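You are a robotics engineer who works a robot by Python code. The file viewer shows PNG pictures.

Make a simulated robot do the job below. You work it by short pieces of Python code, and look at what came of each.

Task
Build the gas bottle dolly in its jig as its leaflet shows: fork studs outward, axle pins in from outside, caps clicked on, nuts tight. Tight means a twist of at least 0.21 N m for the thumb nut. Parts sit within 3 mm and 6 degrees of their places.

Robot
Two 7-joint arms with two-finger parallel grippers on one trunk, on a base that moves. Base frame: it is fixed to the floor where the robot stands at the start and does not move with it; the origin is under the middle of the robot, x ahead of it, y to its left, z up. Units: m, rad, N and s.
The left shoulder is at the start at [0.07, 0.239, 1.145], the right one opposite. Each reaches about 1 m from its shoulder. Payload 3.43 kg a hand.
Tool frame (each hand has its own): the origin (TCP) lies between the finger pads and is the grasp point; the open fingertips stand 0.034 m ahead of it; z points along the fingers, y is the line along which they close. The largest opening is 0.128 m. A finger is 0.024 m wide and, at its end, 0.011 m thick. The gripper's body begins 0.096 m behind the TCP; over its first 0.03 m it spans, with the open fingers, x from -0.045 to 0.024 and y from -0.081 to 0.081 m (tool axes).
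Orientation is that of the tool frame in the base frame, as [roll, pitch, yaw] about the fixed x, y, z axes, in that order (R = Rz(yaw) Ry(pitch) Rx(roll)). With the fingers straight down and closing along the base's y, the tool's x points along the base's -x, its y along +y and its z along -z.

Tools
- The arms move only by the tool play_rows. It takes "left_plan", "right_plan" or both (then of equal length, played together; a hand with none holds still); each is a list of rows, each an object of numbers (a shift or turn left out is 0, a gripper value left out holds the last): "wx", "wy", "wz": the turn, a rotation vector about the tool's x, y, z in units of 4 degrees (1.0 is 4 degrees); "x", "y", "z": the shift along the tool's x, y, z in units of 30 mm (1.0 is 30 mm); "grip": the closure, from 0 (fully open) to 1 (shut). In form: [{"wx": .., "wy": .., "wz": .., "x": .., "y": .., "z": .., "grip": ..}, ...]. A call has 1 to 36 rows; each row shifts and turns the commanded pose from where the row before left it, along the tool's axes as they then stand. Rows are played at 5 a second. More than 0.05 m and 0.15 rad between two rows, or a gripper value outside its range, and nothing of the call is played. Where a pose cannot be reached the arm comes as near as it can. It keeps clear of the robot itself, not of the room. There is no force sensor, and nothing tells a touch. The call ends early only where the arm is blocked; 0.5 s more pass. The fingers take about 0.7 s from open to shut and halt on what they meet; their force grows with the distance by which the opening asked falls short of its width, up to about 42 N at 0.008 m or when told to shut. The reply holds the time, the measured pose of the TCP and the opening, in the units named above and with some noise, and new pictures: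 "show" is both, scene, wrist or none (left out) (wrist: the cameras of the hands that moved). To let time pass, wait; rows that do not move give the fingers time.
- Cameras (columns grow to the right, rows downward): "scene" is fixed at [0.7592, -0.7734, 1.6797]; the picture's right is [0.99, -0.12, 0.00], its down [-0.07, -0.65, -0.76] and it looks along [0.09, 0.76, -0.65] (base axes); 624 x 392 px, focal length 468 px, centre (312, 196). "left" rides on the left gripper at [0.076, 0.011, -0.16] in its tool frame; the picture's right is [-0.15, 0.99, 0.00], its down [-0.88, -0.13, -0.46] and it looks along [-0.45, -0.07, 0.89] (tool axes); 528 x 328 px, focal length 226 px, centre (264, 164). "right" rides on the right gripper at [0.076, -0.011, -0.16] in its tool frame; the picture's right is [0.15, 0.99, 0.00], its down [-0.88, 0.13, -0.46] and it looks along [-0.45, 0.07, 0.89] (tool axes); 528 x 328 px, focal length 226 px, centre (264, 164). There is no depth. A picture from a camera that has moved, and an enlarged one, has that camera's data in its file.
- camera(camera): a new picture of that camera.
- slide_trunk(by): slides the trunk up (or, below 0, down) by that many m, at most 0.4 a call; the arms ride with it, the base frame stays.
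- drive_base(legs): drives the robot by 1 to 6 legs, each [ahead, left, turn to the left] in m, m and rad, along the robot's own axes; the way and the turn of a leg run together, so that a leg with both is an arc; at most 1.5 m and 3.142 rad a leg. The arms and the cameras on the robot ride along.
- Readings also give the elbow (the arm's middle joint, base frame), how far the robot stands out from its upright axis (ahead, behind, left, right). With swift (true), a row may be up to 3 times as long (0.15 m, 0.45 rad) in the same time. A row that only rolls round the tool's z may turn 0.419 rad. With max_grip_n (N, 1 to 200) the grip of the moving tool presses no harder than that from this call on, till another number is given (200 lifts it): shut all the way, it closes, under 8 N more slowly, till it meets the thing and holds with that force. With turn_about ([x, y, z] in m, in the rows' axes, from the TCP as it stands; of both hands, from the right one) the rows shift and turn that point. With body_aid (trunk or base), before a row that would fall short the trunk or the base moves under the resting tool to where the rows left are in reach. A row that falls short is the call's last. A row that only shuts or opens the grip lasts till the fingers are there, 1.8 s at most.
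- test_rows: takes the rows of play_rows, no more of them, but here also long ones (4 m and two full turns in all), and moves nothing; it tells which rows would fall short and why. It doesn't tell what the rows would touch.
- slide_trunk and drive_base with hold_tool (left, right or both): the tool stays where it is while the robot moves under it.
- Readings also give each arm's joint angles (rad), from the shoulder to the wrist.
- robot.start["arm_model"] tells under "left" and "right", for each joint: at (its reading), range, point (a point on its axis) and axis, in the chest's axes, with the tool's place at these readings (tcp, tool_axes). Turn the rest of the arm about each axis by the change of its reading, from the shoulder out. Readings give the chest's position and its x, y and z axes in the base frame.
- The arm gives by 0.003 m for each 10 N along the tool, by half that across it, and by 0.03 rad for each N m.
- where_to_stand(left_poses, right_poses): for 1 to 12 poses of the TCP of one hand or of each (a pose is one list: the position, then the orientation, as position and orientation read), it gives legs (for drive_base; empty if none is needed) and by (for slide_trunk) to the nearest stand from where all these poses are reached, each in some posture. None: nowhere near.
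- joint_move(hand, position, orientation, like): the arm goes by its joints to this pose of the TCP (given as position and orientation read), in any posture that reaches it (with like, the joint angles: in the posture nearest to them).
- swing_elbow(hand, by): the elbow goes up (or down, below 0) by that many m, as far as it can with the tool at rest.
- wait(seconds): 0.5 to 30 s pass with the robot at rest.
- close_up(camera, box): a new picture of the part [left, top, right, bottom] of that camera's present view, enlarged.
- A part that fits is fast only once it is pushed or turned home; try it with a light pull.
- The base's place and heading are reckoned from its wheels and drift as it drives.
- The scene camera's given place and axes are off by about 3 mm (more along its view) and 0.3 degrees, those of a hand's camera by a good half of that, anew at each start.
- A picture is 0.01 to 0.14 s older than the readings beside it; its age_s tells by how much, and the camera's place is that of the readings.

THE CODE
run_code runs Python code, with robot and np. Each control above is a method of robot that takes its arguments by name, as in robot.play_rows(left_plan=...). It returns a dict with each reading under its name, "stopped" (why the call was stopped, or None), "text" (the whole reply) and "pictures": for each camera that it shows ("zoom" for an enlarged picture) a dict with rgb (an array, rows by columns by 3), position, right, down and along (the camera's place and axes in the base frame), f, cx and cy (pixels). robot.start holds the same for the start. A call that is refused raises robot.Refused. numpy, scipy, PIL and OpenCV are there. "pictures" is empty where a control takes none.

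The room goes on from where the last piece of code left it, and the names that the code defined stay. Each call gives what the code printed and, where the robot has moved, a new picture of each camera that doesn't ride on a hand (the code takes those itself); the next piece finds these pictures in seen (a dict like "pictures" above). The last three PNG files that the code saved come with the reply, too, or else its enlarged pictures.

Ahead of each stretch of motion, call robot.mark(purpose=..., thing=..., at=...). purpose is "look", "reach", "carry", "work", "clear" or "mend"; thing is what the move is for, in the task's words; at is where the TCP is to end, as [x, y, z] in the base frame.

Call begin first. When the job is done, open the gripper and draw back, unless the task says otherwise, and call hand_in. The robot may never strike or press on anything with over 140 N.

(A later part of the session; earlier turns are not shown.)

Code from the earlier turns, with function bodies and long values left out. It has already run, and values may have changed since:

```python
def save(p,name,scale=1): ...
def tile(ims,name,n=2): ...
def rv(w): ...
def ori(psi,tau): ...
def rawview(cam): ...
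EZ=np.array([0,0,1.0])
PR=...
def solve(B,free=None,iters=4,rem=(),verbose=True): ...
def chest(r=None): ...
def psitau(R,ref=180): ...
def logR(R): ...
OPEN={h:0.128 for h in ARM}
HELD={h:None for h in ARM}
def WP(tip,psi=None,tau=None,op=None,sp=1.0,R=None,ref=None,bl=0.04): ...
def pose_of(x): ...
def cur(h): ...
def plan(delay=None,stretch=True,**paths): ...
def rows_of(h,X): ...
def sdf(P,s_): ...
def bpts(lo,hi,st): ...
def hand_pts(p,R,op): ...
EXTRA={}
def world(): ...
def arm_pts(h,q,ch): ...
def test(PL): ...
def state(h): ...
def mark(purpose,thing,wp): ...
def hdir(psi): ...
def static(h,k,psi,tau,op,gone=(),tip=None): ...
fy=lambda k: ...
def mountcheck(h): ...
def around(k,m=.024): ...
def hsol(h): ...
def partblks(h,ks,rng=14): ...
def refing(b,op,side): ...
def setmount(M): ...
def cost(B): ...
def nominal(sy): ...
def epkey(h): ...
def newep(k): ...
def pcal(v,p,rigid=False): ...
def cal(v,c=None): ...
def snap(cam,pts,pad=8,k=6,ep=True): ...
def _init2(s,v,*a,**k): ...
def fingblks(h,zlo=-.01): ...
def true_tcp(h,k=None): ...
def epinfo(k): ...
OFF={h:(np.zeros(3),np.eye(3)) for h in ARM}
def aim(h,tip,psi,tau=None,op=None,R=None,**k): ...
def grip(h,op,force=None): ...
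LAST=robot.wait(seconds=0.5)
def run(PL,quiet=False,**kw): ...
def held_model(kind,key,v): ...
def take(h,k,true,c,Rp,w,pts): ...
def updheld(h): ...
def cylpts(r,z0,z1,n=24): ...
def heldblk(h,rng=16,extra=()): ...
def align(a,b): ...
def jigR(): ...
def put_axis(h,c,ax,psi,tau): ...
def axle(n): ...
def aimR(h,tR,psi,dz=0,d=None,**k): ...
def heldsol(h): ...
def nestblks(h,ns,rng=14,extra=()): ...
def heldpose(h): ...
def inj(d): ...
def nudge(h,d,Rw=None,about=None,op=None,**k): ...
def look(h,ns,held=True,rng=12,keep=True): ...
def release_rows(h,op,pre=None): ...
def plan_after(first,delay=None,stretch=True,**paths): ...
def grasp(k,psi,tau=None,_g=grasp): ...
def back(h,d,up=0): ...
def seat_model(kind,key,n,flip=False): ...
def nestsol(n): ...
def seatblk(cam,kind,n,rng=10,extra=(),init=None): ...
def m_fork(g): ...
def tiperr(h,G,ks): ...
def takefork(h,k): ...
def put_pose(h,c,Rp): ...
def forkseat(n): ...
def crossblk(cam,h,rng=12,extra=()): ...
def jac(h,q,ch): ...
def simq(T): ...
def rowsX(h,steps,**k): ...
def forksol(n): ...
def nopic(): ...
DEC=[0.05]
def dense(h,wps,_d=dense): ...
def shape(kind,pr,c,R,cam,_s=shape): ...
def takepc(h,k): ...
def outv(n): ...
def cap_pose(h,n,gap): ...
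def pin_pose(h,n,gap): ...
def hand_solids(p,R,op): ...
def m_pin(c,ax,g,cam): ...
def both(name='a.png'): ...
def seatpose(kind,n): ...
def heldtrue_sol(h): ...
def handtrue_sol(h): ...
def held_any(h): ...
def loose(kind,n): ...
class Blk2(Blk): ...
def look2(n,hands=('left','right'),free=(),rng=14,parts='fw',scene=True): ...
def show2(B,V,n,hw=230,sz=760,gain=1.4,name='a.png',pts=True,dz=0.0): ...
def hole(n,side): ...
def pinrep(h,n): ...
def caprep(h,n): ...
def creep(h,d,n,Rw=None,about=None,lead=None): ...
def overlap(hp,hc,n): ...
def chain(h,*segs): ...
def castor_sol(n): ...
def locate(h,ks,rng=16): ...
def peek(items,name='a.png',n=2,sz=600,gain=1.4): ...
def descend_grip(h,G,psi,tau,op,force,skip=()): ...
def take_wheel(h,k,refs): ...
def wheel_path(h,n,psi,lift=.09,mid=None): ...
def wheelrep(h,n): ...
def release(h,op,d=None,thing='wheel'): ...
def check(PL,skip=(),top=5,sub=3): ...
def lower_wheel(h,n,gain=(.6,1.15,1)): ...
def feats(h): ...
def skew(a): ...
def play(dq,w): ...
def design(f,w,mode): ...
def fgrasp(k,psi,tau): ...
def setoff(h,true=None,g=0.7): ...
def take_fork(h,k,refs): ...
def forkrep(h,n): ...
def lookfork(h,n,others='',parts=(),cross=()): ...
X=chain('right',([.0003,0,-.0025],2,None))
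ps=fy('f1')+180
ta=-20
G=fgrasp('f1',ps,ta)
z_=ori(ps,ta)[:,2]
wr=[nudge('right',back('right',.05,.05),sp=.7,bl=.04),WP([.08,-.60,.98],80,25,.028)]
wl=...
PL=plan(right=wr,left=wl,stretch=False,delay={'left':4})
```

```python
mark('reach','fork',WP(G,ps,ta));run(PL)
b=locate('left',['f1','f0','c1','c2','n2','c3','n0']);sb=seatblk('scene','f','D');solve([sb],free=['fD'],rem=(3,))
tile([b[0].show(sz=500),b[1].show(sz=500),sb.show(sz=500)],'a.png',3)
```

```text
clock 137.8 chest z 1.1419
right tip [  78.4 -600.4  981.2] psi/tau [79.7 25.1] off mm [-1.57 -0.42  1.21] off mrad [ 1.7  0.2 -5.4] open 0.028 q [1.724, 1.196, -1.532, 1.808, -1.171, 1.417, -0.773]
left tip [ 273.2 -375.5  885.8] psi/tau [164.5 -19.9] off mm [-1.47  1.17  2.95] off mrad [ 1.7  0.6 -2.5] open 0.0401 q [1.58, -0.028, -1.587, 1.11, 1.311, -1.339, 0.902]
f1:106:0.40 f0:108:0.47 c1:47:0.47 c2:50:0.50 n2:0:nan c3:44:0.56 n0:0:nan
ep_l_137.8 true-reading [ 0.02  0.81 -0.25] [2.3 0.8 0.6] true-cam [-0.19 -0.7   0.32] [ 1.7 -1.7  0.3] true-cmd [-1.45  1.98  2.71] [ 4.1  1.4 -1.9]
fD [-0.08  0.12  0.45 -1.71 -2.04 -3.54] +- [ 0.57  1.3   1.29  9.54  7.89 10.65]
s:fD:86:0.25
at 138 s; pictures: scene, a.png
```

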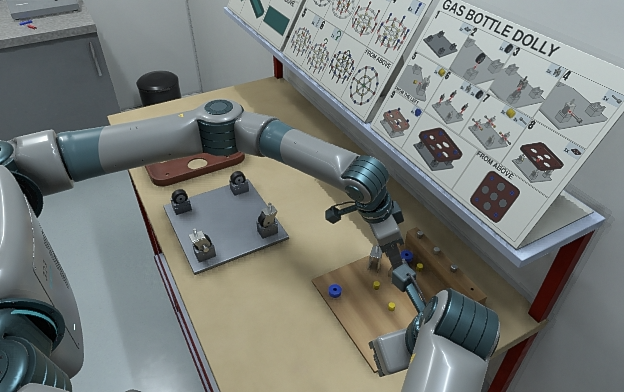

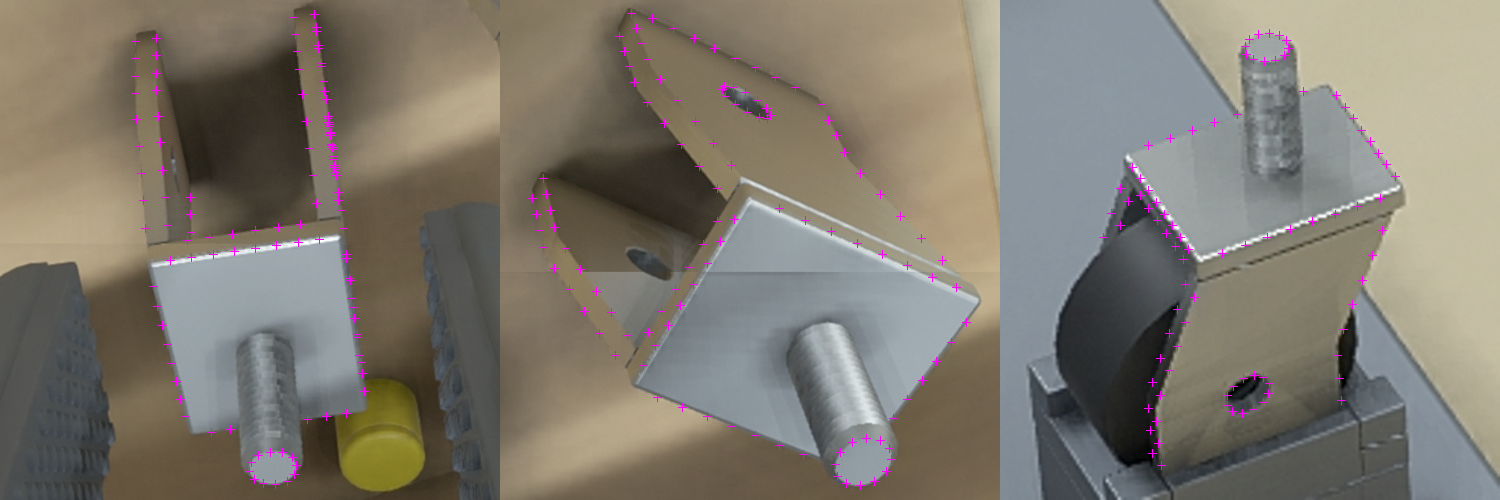

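```python
descend_grip('left',fgrasp('f1',ps,ta),ps,ta,.038,30)
hb=take_fork('left','f1',['f0','c1','c2','c3'])
tR=put_pose('left',*forkseat('B'));print(tR[0],psitau(tR[1],180))
OFF['left']=(np.array([-.0008,.0012,0.001]),np.eye(3))
w=[nudge('left',[-.002,0,.012],sp=.4,bl=.01),nudge('left',[-.045,0.0,.105],sp=.8,bl=.03),aimR('left',tR,180,.10,bl=.05),aimR('left',tR,180,.037,sp=.5)]
DEC[0]=.1;PL=plan(left=w);check(PL,skip=['tray']);test(PL);tile([hb.show(sz=600)],'a.png',1)
```

```text
left offset [-1.46  1.48  2.04] [ 2.   0.7 -1. ]
left rows 18 ikerr 0.0000 margin (0.32, 2, 15) q [ 1.51 -0.08 -1.59  0.98  1.27 -1.28  0.84] | f1:5.2@17 f0:10.9@11 tray:12.3@17 n2:17.3@17 table:18.3@17
  between arms 178 mm @17
clock 140.5 chest z 1.1419
left tip [ 285.5 -379.4  844.4] psi/tau [164.7 -20.2] off mm [-2.26  2.12  0.63] off mrad [ 3.6 -2.8 -1.1] open 0.025 q [1.518, -0.061, -1.599, 1.025, 1.271, -1.286, 0.864]
f0:110:0.78 c1:48:0.67 c2:48:0.57 c3:17:0.82
ep_l_140.5 true-reading [ 0.26 -0.3   1.16] [ 3.7 -0.4  0.6] true-cam [-0.83 -0.6  -0.56] [ 3.8 -4.   1.1] true-cmd [-2.    1.82  1.79] [ 7.3 -3.1 -0.5]
[12.6862  0.     48.7764  0.      0.      0.    ]
h_f1 [12.68  0.01 48.6  -0.46 -0.11  0.07] +- [0.17 0.05 0.26 1.41 3.02 1.49]
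l:h_f1:76:0.34
[0.0918 0.0919 0.8776] (np.float64(179.66181157597384), np.float64(-20.128342907527475))
left rows 60 ikerr 0.0000 margin (0.32, 6, 24) q [ 1.39  1.11 -1.27  2.15  1.28 -1.54  1.  ] | wB:2.4@59 table:6.7@0 f0:15.0@0 n2:22.1@0 c1:27.0@5
  between arms 172 mm @11
  test: every row is in reach
at 141 s; pictures: scene, a.png
```

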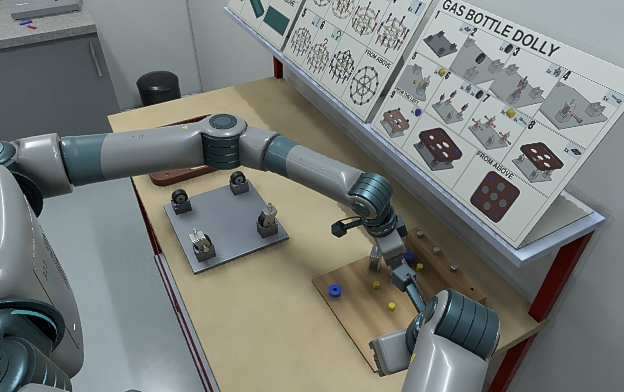

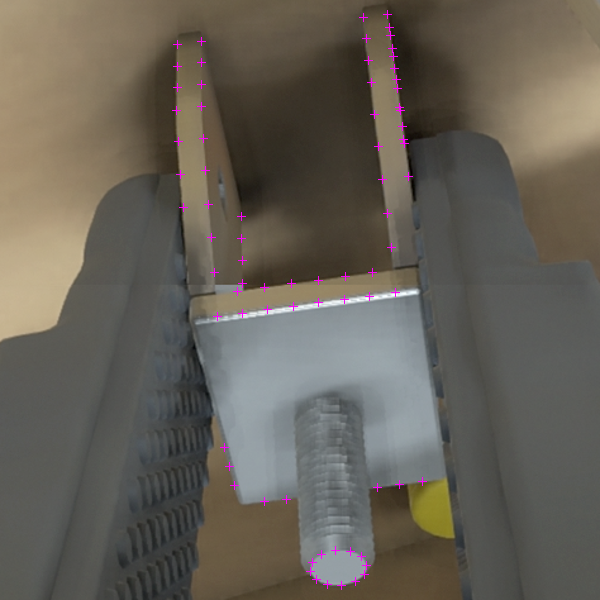

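```python
mark('carry','fork',aimR('left',tR,180));run(PL)
save(robot.camera(camera='left')['pictures']['left'],'b.png',2)
d,Rw,c=lookfork('left','B','DA',cross=['scene'])
```

```text
clock 145.0 chest z 1.1438
left tip [ 90.6  95.1 913.4] psi/tau [179.8 -20.1] off mm [-1.99  4.41 -0.26] off mrad [4.8 0.3 1.7] open 0.0251 q [1.625, 1.14, -1.557, 2.162, 1.318, -1.429, 1.035]
cross shift [-0.49 -0.27] 67
B:90:0.43 D:81:0.38 h_f1:77:0.20
ep_l_145.0 true-reading [ 0.37 -1.3   0.99] [-2.  -1.5 -2.8] true-cam [-1.04 -1.1  -0.52] [-1.9  0.5 -1.5] true-cmd [-1.62  3.12  0.73] [ 2.8 -1.2 -1.1]
h_f1 [12.59 -0.02 48.78 -0.23  0.21 -0.02]
fork-seat [-0.67  1.95 36.58] [ 2.52 -0.88 -1.08]
at 145 s; pictures: scene, b.png, a.png
```

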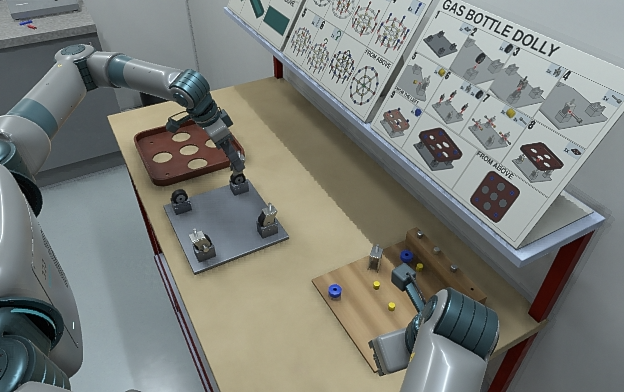

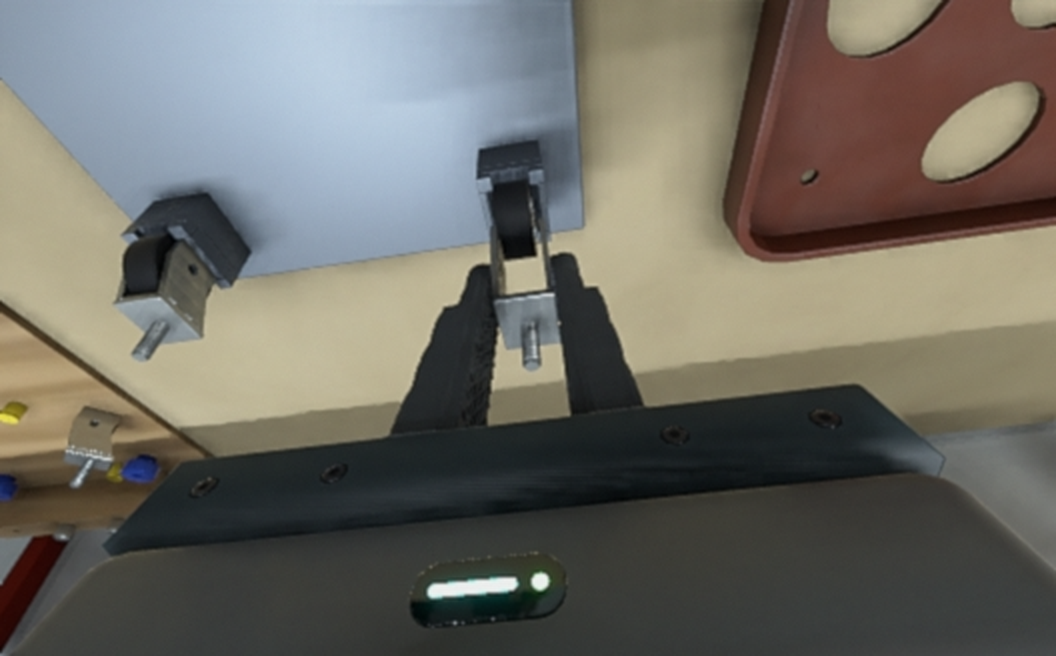

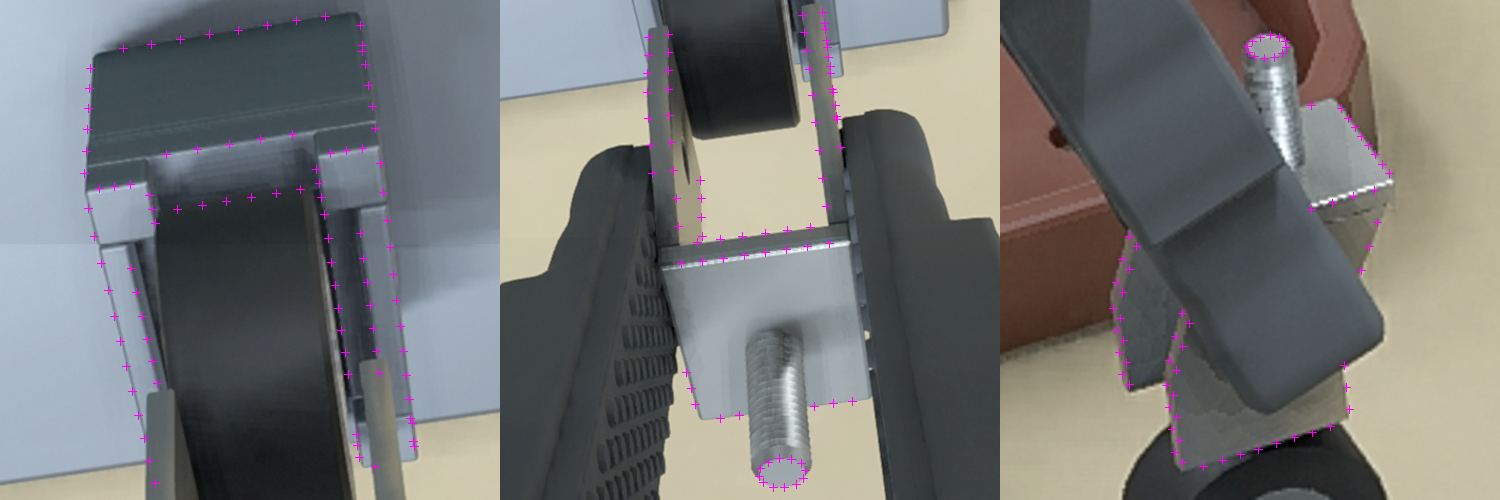

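```python
def fork_down1(h,d,g=(.8,.95)):
    DEC[0]=.04;l=d*[g[0],g[1],0]
    X1=np.array([np.r_[nudge(h,l*f-EZ*z)['x'],OPEN[h]] for f,z in[(.7,.0003),(1,.0012)]])
    PL=plan_after({h:X1},**{h:[nudge(h,l+EZ*(d[2]+.0078),sp=.25)]});run(PL)
fork_down1('left',d)
d,Rw,c=lookfork('left','B','D',cross=['scene'])
```

```text
clock 147.6 chest z 1.1438
left tip [ 91.2  90.4 885.8] psi/tau [179.8 -20.1] off mm [-1.92  1.52  0.92] off mrad [4.8 0.3 1.7] open 0.0251 q [1.569, 1.133, -1.573, 2.164, 1.257, -1.391, 1.056]
cross shift [0.19 0.06] 58
B:67:0.60 D:75:0.38 h_f1:77:0.43
ep_l_147.6 true-reading [0.31 0.41 0.26] [-0.4 -1.1 -2.3] true-cam [-0.3  -0.34 -0.5 ] [ 1.4  1.  -1.2] true-cmd [-1.61  1.93  1.18] [ 4.4 -0.8 -0.6]
h_f1 [12.68  0.01 48.65 -0.4   0.19 -0.04]
fork-seat [-0.25 -1.04  8.34] [ 4.28 -0.49 -0.52]
at 148 s; pictures: scene, a.png
```

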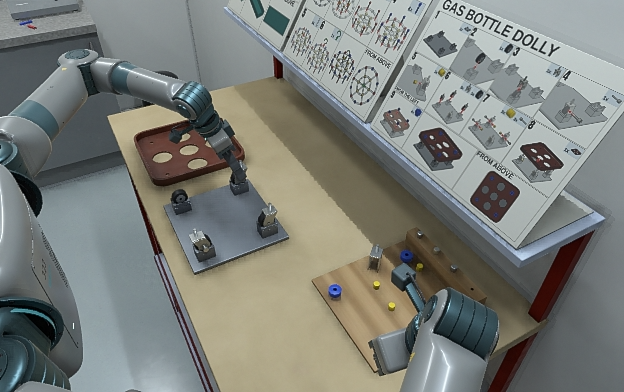

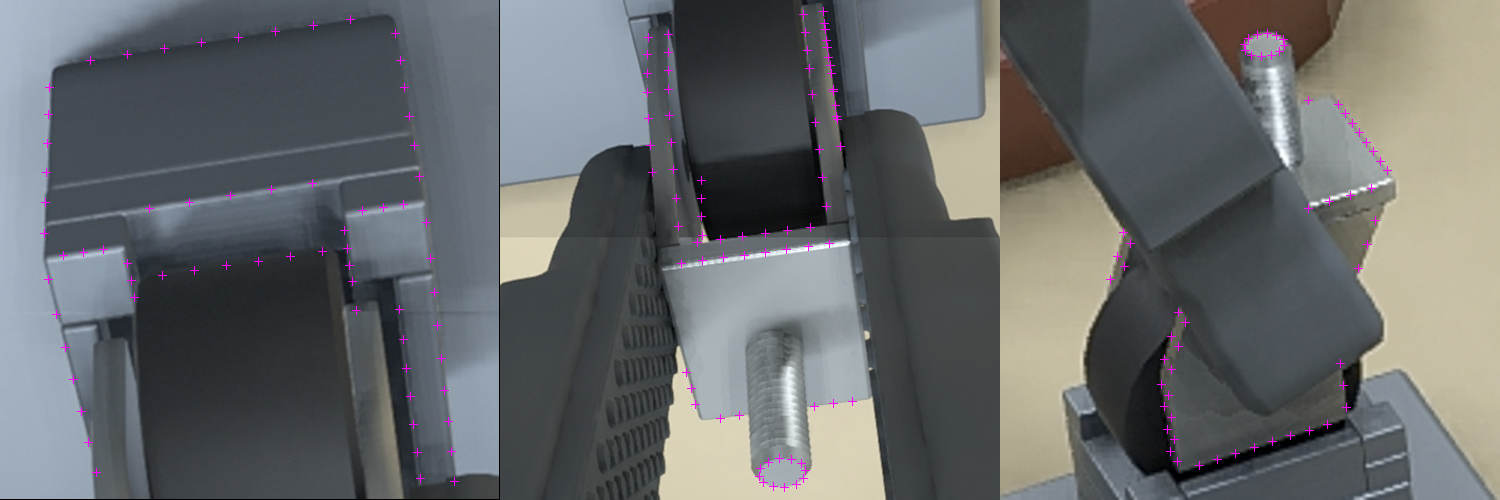

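```python
run({'left':chain('left',([0,.0005,-.0009],1,None),([0,0,-.0049],3,None))})
d,Rw,c=lookfork('left','B','D',cross=['scene'])
```

```text
clock 148.6 chest z 1.1439
left tip [ 92.1  90.7 884.5] psi/tau [179.7 -20.3] off mm [-0.98  1.31  5.47] off mrad [ 1.  -3.7  0.3] open 0.0251 q [1.562, 1.134, -1.573, 2.162, 1.253, -1.384, 1.054]
cross shift [ 0.14 -0.07] 57
B:65:0.48 D:78:0.37 h_f1:74:0.35
ep_l_148.6 true-reading [-0.36  0.28 -0.95] [ 1.3  1.4 -1.4] true-cam [-0.34  0.19  0.28] [-0.4 -0.  -3.1] true-cmd [-1.34  1.59  4.52] [ 2.2 -2.3 -1. ]
h_f1 [12.72  0.03 48.58 -0.4  -0.02 -0.04]
fork-seat [-0.   -0.9   5.92] [ 2.15 -2.24 -0.96]
at 149 s; pictures: scene, a.png
```

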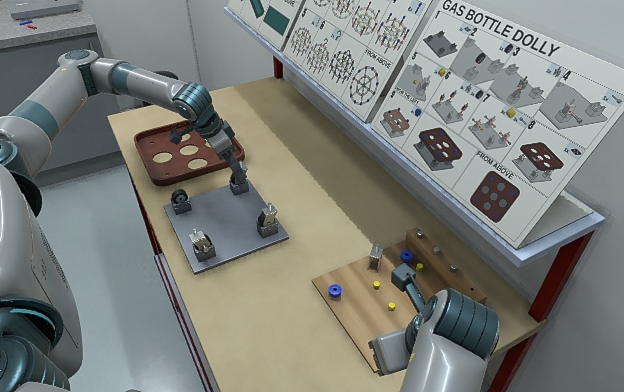

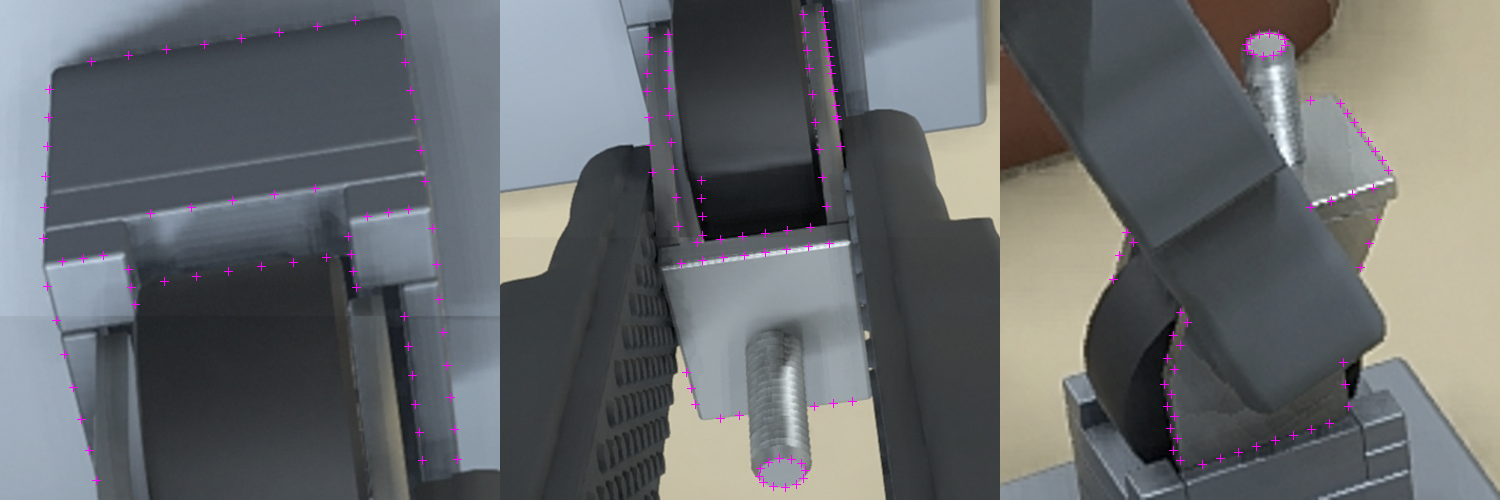

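```python
run({'left':rowsX('left',[[0,.0005,.0015],[0,.001,.0022],[0,.0013,.0022],[0,.0013,.001],[0,.001,-.0003]])})
d,Rw,c=lookfork('left','B','D',cross=['scene'])
```

```text
clock 150.0 chest z 1.1437
left tip [ 91.2  93.3 881.4] psi/tau [179.7 -20.1] off mm [-1.96  2.89  2.61] off mrad [1.  1.3 0.3] open 0.0251 q [1.559, 1.136, -1.573, 2.161, 1.251, -1.382, 1.052]
cross shift [0.2  0.09] 48
B:79:0.50 D:75:0.32 h_f1:75:0.36
ep_l_150.0 true-reading [ 0.8  -1.14 -0.3 ] [ 0.4 -0.7 -1.1] true-cam [-0.42 -0.58  0.48] [-1.3 -0.8 -0.5] true-cmd [-1.16  1.75  2.3 ] [ 1.4  0.6 -0.7]
h_f1 [12.69  0.02 48.63 -0.47 -0.2  -0.1 ]
fork-seat [0.17 0.24 3.39] [ 1.33  0.55 -0.56]
at 150 s; pictures: scene, a.png
```

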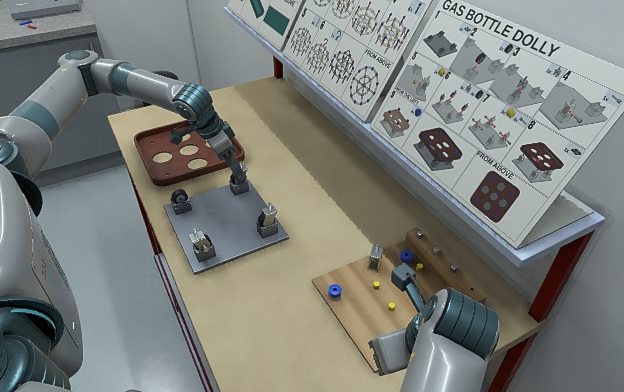

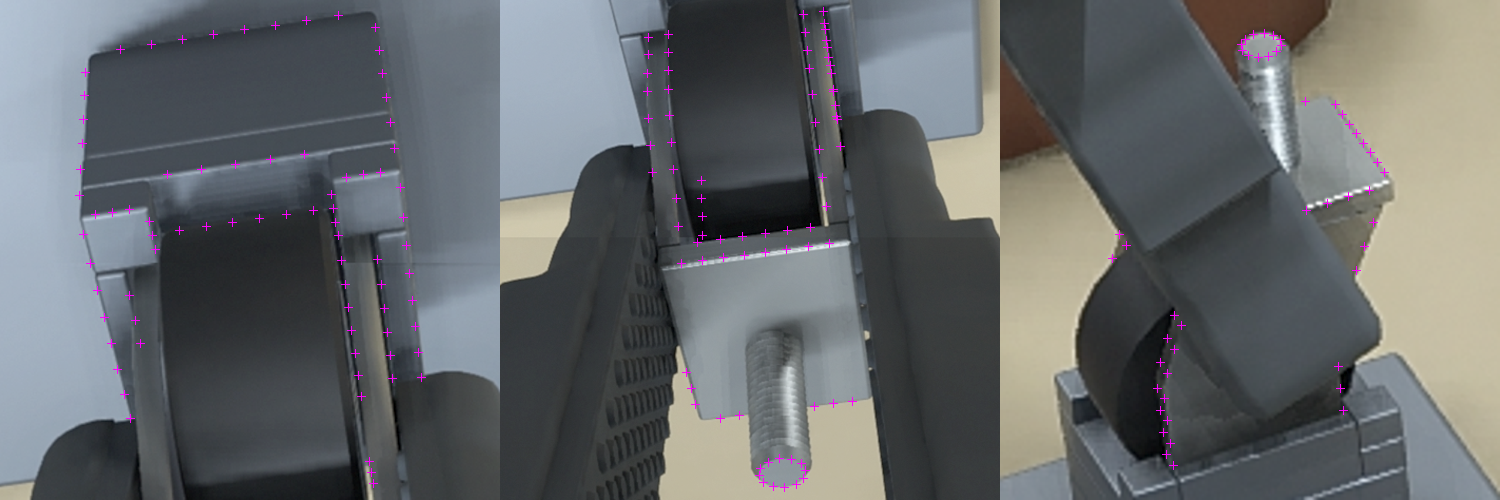

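```python
X=chain('left',([0,-.0001,-.0033],2,None));run({'left':X},quiet=True);mark('clear','fork',nudge('left',back('left',.05,.03)))
run({'left':np.array([np.r_[X[-1,:8],.042]])},quiet=True);HELD['left']=None;EXTRA['fB']=forksol('B')
ps=fy('f0');ta=34;G=fgrasp('f0',ps,ta);z_=ori(ps,ta)[:,2]
OFF['left']=(np.array([-.0016,.0017,0.0015]),rv([.003,0,0]))
wl=[nudge('left',back('left',.05,.04),sp=.7,bl=.03),aim('left',G-z_*.13+[-.02,.03,0],ps+12,ta,.042,bl=.05),aim('left',G-z_*.035,ps,ta,.042,sp=.6)]
DEC[0]=.1;PL=plan(left=wl);check(PL);test(PL)
```

```text
left rows 81 ikerr 0.0000 margin (0.13, 6, 48) q [ 1.55 -0.2  -1.69  1.01  1.07 -1.69 -1.19] | fB:6.6@0 f0:8.3@80 B:8.9@0 wB:10.3@0 fD:34.7@32
  between arms 76 mm @65
  test: every row is in reach
at 151 s; pictures: scene
```

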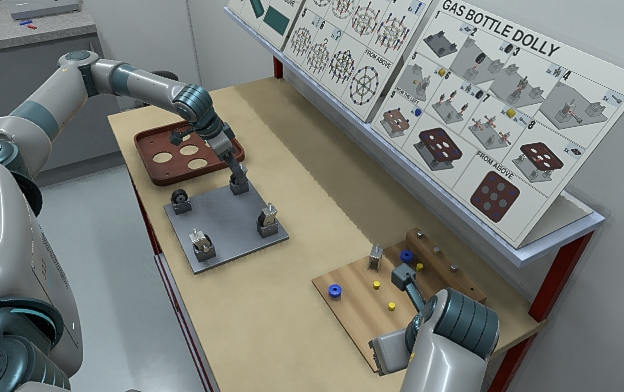

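```python
mark('reach','fork',WP(G,ps,ta));run(PL)
b=locate('left',['f0','c1','n2','c3','p0','p1'])
v=cal(rawview('scene'));sb=seatblk('scene','f','B');
tile([b[0].show(sz=500),b[1].show(sz=500),sb.show(sz=500)],'a.png',3);print(sb.x)
```

```text
clock 157.4 chest z 1.1475
left tip [ 249.  -333.2  873.5] psi/tau [42. 34.] off mm [-1.76 -0.41  0.19] off mrad [-1.9 -3.9  1.5] open 0.0424 q [1.681, -0.211, -1.918, 1.075, 1.304, -1.552, -1.093]
f0:106:0.50 c1:36:0.96 n2:24:0.49 c3:46:0.56 p0:51:1.10 p1:50:1.20
ep_l_157.4 true-reading [0.17 0.63 0.84] [ 3.2 -0.7  0.6] true-cam [ 0.31 -0.45  0.21] [ 1.6 -1.  -1.9] true-cmd [-1.6   0.22  1.03] [ 1.2 -4.6  2.2]
[ 0.129  -1.1593  0.0056  0.    ]
at 157 s; pictures: scene, a.png
```

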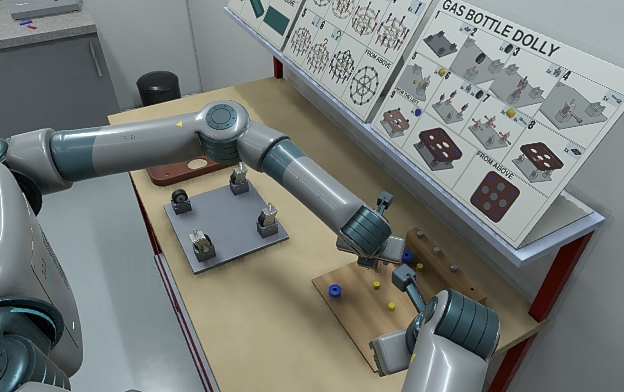

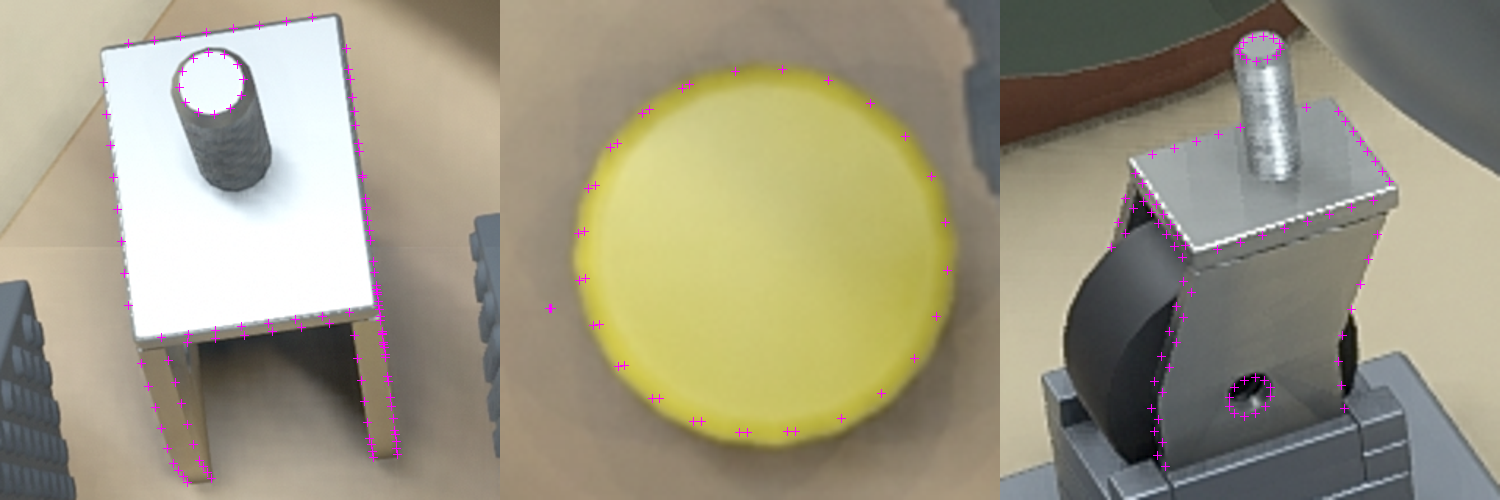

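```python
descend_grip('left',fgrasp('f0',ps,ta),ps,ta,.040,30)
hb=take_fork('left','f0',['c1','n2','c3','p0','p1'])
tR=put_pose('left',*forkseat('A'));print(tR[0],psitau(tR[1],180))
OFF['left']=(np.array([-.001,.002,0.001]),rv([.002,0,0]))
w=[nudge('left',[-.002,0,.012],sp=.4,bl=.01),nudge('left',[-.075,0.02,.125],sp=.8,bl=.04),aimR('left',tR,180,.11,bl=.05),aimR('left',tR,180,.037,sp=.5)]
DEC[0]=.1;PL=plan(left=w);check(PL,skip=['tray']);test(PL);tile([hb.show(sz=600)],'a.png',1)
```

```text
left offset [-1.6   0.66  1.17] [ 2.1 -2.3  1.1]
left rows 15 ikerr 0.0000 margin (0.2, 2, 3) q [ 1.53 -0.18 -1.75  0.99  1.07 -1.61 -1.2 ] | f0:5.7@14 tray:10.6@14 table:16.6@14 n2:29.1@14 shelf:32.0@9
  between arms 123 mm @0
clock 160.1 chest z 1.1475
left tip [ 263.4 -317.5  846.1] psi/tau [41.9 34. ] off mm [-1.93  1.18  1.48] off mrad [ 3.4 -0.5  1.3] open 0.0253 q [1.634, -0.199, -1.937, 1.033, 1.271, -1.515, -1.122]
c1:0:nan n2:24:0.42 c3:45:0.26 p0:43:0.75 p1:45:0.91
ep_l_160.1 true-reading [0.56 0.27 0.21] [ 2.3 -1.8  2.7] true-cam [0.52 0.27 0.37] [ 1.4 -0.4 -0.3] true-cmd [-1.37  1.45  1.69] [ 5.8 -2.3  4. ]
[-19.3821  -0.      43.8338   0.       0.       0.    ]
h_f0 [-19.54  -0.03  43.89  -1.04  -6.74   0.77] +- [0.15 0.05 0.28 1.6  2.56 1.29]
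l:h_f0:59:0.41
[-0.0916  0.093   0.8788] (np.float64(179.73741629470166), np.float64(34.52943869758117))
left rows 84 ikerr 0.0000 margin (0.02, 6, 35) q [ 1.72  1.02 -1.8   1.94  2.09 -1.81  0.93] | wA:2.3@83 table:6.3@0 shelf:29.9@2 A:30.4@83 c1:33.6@4
  between arms 115 mm @13
  test: every row is in reach
at 160 s; pictures: scene, a.png
```

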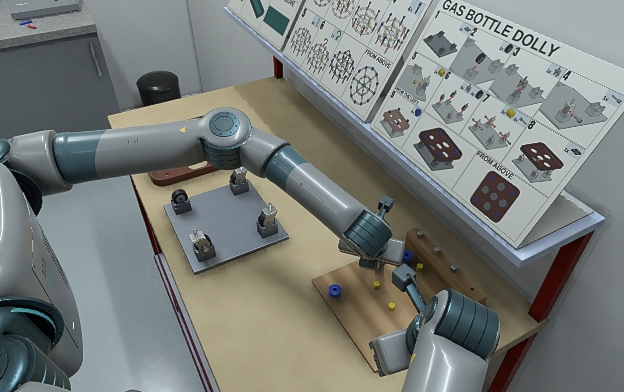

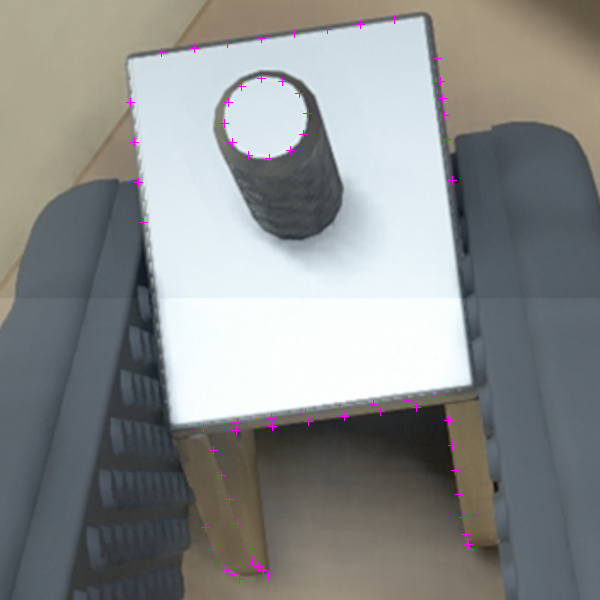

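```python
w=[nudge('left',[-.002,0,.012],sp=.4,bl=.01),nudge('left',[-.075,0.02,.115],sp=.8,bl=.04),WP([.05,-.10,.995],115,18,bl=.1),aimR('left',tR,180,.10,bl=.05),aimR('left',tR,180,.037,sp=.5)]
PL=plan(left=w);check(PL,skip=['tray']);test(PL)
mark('carry','fork',aimR('left',tR,180));run(PL)
save(robot.camera(camera='left')['pictures']['left'],'b.png',2)
d,Rw,c=lookfork('left','A','C',cross=['scene'])
```

```text
left rows 84 ikerr 0.0000 margin (0.07, 6, 25) q [ 1.72  1.02 -1.8   1.94  2.09 -1.81  0.93] | wA:2.3@83 table:6.3@0 shelf:29.9@2 A:30.4@83 c1:33.4@4
  between arms 117 mm @13
  test: every row is in reach
clock 166.9 chest z 1.144
left tip [-92.9  92.  916. ] psi/tau [179.7  34.7] off mm [-2.28  1.01  1.16] off mrad [ 1.1  3.4 -1.3] open 0.0253 q [2.004, 0.963, -2.176, 1.96, 2.171, -1.651, 0.841]
cross shift [-1.33 -1.92] 60
A:34:0.42 C:68:0.36 h_f0:67:0.67
ep_l_166.9 true-reading [2.28 0.41 0.16] [-0.3  0.2  0.8] true-cam [ 0.15 -1.68 -0.33] [-0.7  0.6 -0.1] true-cmd [-0.    1.42  1.32] [ 0.8  3.6 -0.5]
h_f0 [-19.6   -0.07  44.23  -0.95  -4.65   0.43]
fork-seat [ 0.78 -0.64 36.97] [-1.1   5.66 -0.17]
at 167 s; pictures: scene, b.png, a.png
```

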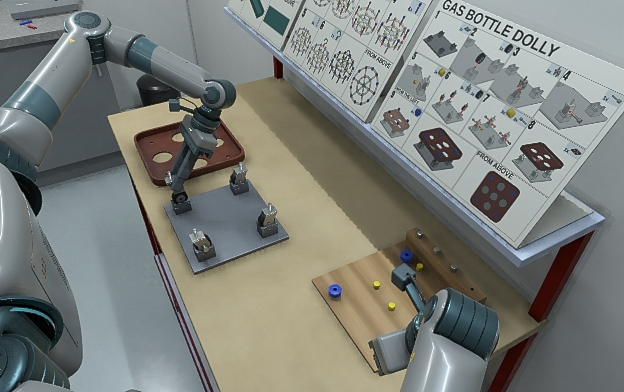

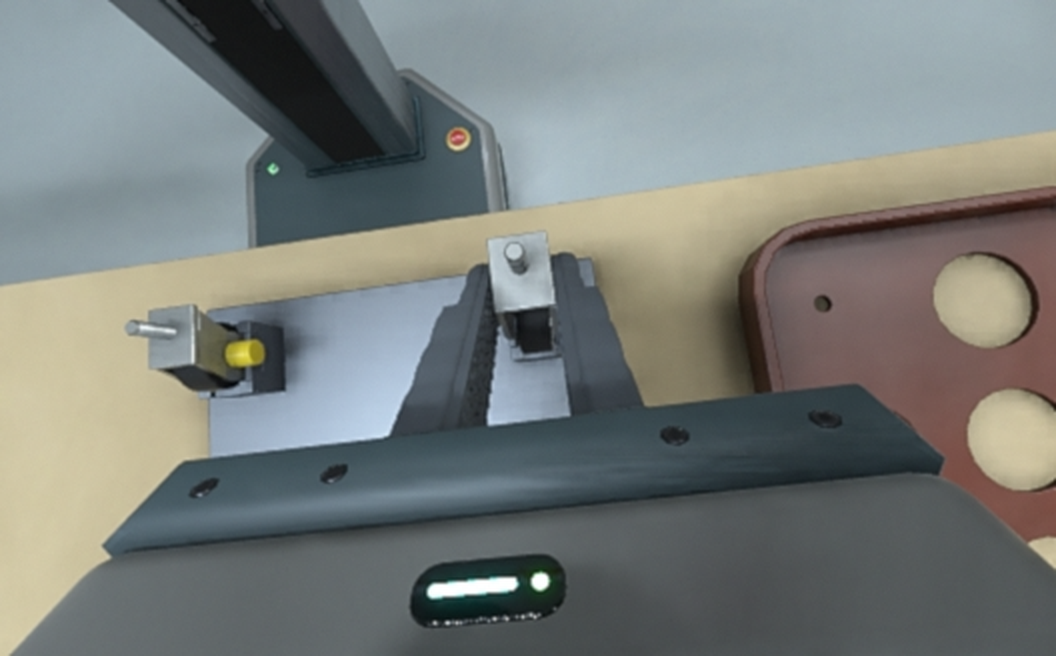

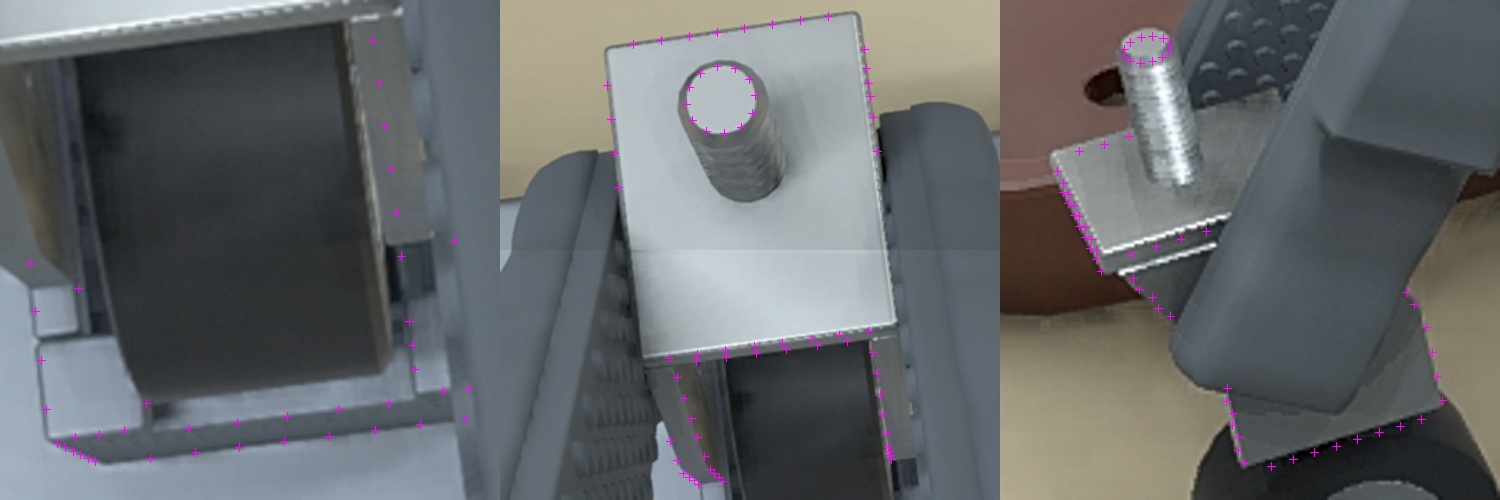

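```python
def lookfork2(h,n,others=''):
    H=HELD[h];b=nestblks(h,n+others,12);b.append(heldblk(h));fr=[epkey(h),H['key']];solve(b,free=fr,rem=(3,),verbose=False);updheld(h)
    x=crossblk('scene',h,6);x.sig=.3;print('cross shift',np.round(x.x[:2],2),len(x.idx));b.append(x);solve(b,free=fr,rem=(3,),verbose=False);updheld(h)
    print(' '.join('%s:%d:%.2f'%(y.name,len(y.idx),np.median(np.abs(y.err(PR)))) for y in b if len(y.idx)));epinfo(epkey(h));print(H['key'],np.round(PR[H['key']]*1000,2))
    tile([y.show(sz=500) for y in [b[0],b[-2],b[-1]]],'a.png',3);return forkrep(h,n)
d,Rw,c=lookfork2('left','A','C')
fork_down1('left',d,(.7,.7))
d,Rw,c=lookfork2('left','A','C')
```

```text
cross shift [-0.97 -0.3 ] 60
A:35:0.65 C:67:0.47 h_f0:67:0.52 h_f0:59:0.24
ep_l_166.9 true-reading [2.21 0.82 0.54] [-1.1 -1.2  1. ] true-cam [ 0.09 -1.26  0.04] [-1.5 -0.8  0.1] true-cmd [-0.07  1.84  1.7 ] [-0.   2.2 -0.3]
h_f0 [-19.29  -0.02  44.02  -0.7   -1.18   0.37]
fork-seat [ 0.62 -0.19 37.72] [-2.08  7.72  0.21]
clock 168.9 chest z 1.144
left tip [-92.5  92.1 885.7] psi/tau [179.7  34.7] off mm [-1.46  0.98  0.78] off mrad [-0.5  3.4 -0.2] open 0.0253 q [1.944, 0.962, -2.185, 1.958, 2.128, -1.606, 0.836]
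cross shift [-0.57  0.21] 60
A:39:0.76 C:67:0.46 h_f0:66:0.51 h_f0:58:0.32
ep_l_168.9 true-reading [0.53 0.94 1.14] [ 0.   1.6 -0.1] true-cam [ 1.02 -0.35  0.3 ] [-2.5  3.  -0.6] true-cmd [-0.94  1.91  1.92] [-0.5  5.  -0.3]
h_f0 [-19.35  -0.05  44.08  -0.82  -1.47   0.77]
fork-seat [-0.72 -0.03  7.91] [-2.68 10.21 -0.16]
at 169 s; pictures: scene, a.png
```

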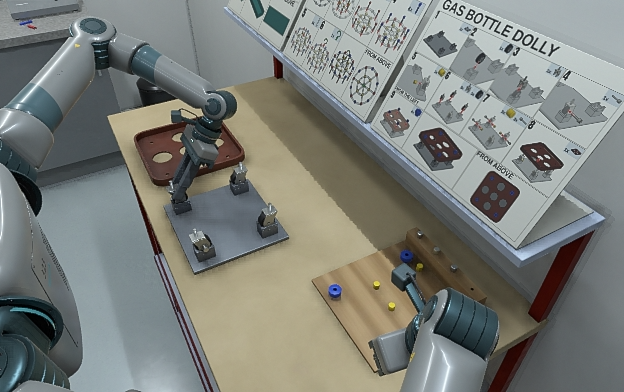

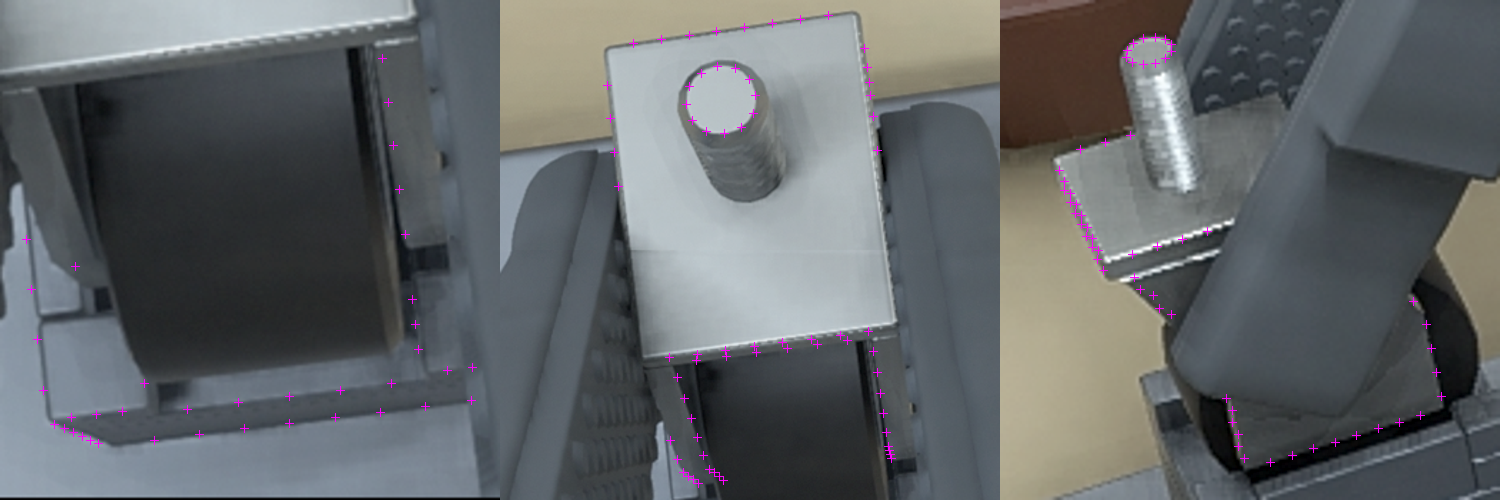

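```python
run({'left':chain('left',([.0005,0,-.0008],1,None),([0,0,-.0044],3,None))})
d,Rw,c=lookfork2('left','A','C')
```

```text
clock 170.4 chest z 1.1438
left tip [-93.3  91.9 880.2] psi/tau [179.7  34.7] off mm [-2.74  0.71  0.48] off mrad [ 1.1  3.4 -1.3] open 0.0253 q [1.948, 0.955, -2.204, 1.957, 2.126, -1.588, 0.829]
cross shift [-0.37 -0.06] 50
A:37:0.58 C:65:0.41 h_f0:63:0.62 h_f0:49:0.28
ep_l_170.4 true-reading [1.78 0.87 1.87] [-0.2  0.5  1.1] true-cam [ 1.57 -0.44  0.27] [ 0.4  0.9 -0.8] true-cmd [-0.96  1.58  2.35] [ 0.9  3.9 -0.2]
h_f0 [-19.52  -0.07  44.19  -0.82  -3.46   0.36]
fork-seat [-0.15 -0.34  2.97] [-1.04  7.15  0.26]
at 170 s; pictures: scene, a.png
```

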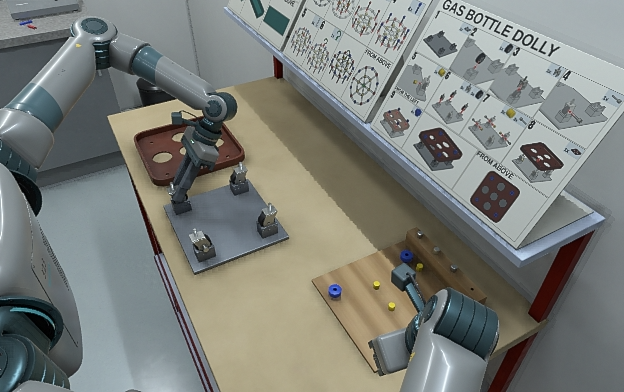

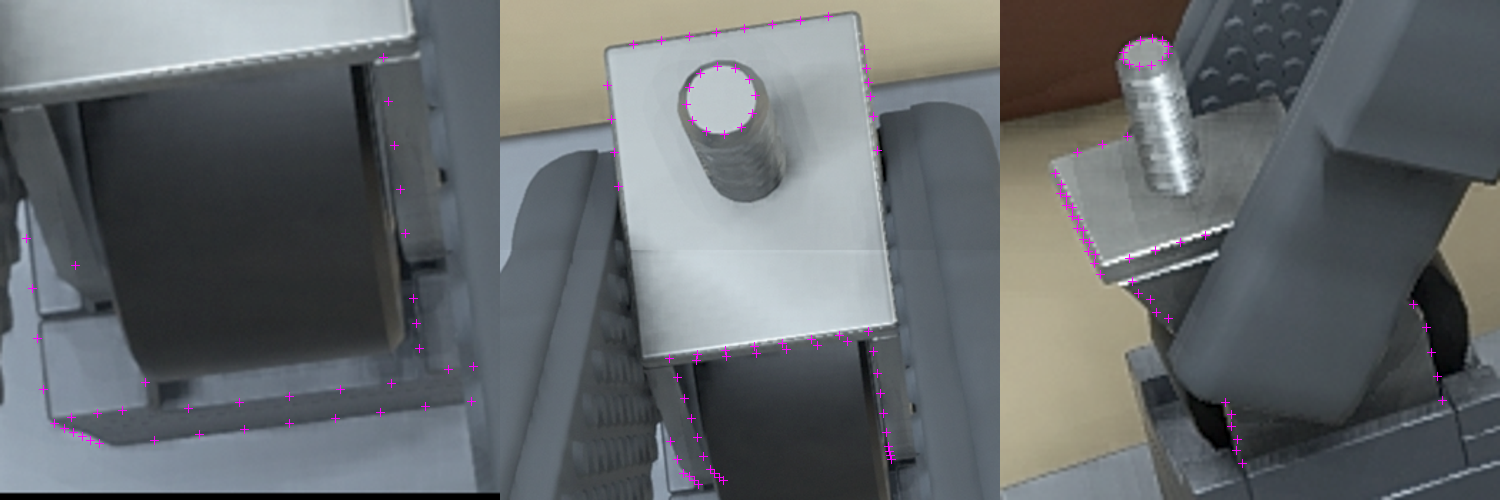

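```python
X=chain('left',([0,.0002,-.003],2,None));run({'left':X},quiet=True);mark('clear','fork',nudge('left',back('left',.05,.03)))
run({'left':np.array([np.r_[X[-1,:8],.042]])},quiet=True);HELD['left']=None;EXTRA['fA']=forksol('A')
def grasp(k,psi,tau=None,_g=grasp):
    g=_g(k,psi,tau)
    return g+EZ*.0004 if k[0]=='p' else g
ps=165;Gc=grasp('c1',ps,-45);z_=ori(ps,-45)[:,2]
OFF['left']=(np.array([-.0018,.001,0.0012]),rv([.003,0,0]))
wl=[nudge('left',back('left',.04,.06),sp=.7,bl=.03),WP([.06,-.16,1.0],170,-15,.03,bl=.1),aim('left',Gc-z_*.13+[0,.02,.01],ps,-43,.027,bl=.05),aim('left',Gc-z_*.03,ps,-45,.027,sp=.6)]
DEC[0]=.1;PL=plan(left=wl);check(PL);test(PL)
```

```text
left rows 63 ikerr 0.0000 margin (0.13, 6, 11) q [ 1.52  0.12 -1.77  1.71  0.69 -1.27  1.56] | fA:6.6@0 A:7.5@0 wA:10.3@0 c1:19.0@62 tray:21.9@62
  between arms 162 mm @62
  test: every row is in reach
at 172 s; pictures: scene
```

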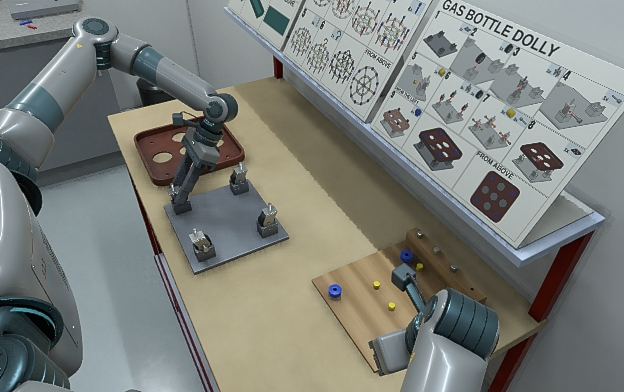

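```python
mark('reach','cap',WP(Gc,ps,-45));run(PL)
b=locate('left',['c1','n0','c2','n1','n3','c3']);sb=seatblk('scene','f','A');print(sb.x)
tile([b[0].show(sz=500),sb.show(sz=500)],'a.png',3)
```

```text
clock 176.8 chest z 1.1422
left tip [ 212.2 -373.9  858.1] psi/tau [165.  -44.7] off mm [-2.03  0.32  0.33] off mrad [-2.2  7.   0.3] open 0.0283 q [1.799, 0.019, -2.108, 1.735, 0.813, -1.038, 1.857]
c1:40:0.62 n0:20:0.79 c2:39:0.53 n1:23:0.17 n3:0:nan c3:0:nan
ep_l_176.8 true-reading [0.13 0.16 0.93] [ 0.  -5.5  3.6] true-cam [-1.77 -0.63 -0.56] [-0.7 -4.7 -0.1] true-cmd [-1.91  0.48  1.26] [-2.2  1.4  3.8]
[ 1.1077 -0.6245 -0.0006  0.    ]
at 177 s; pictures: scene, a.png
```

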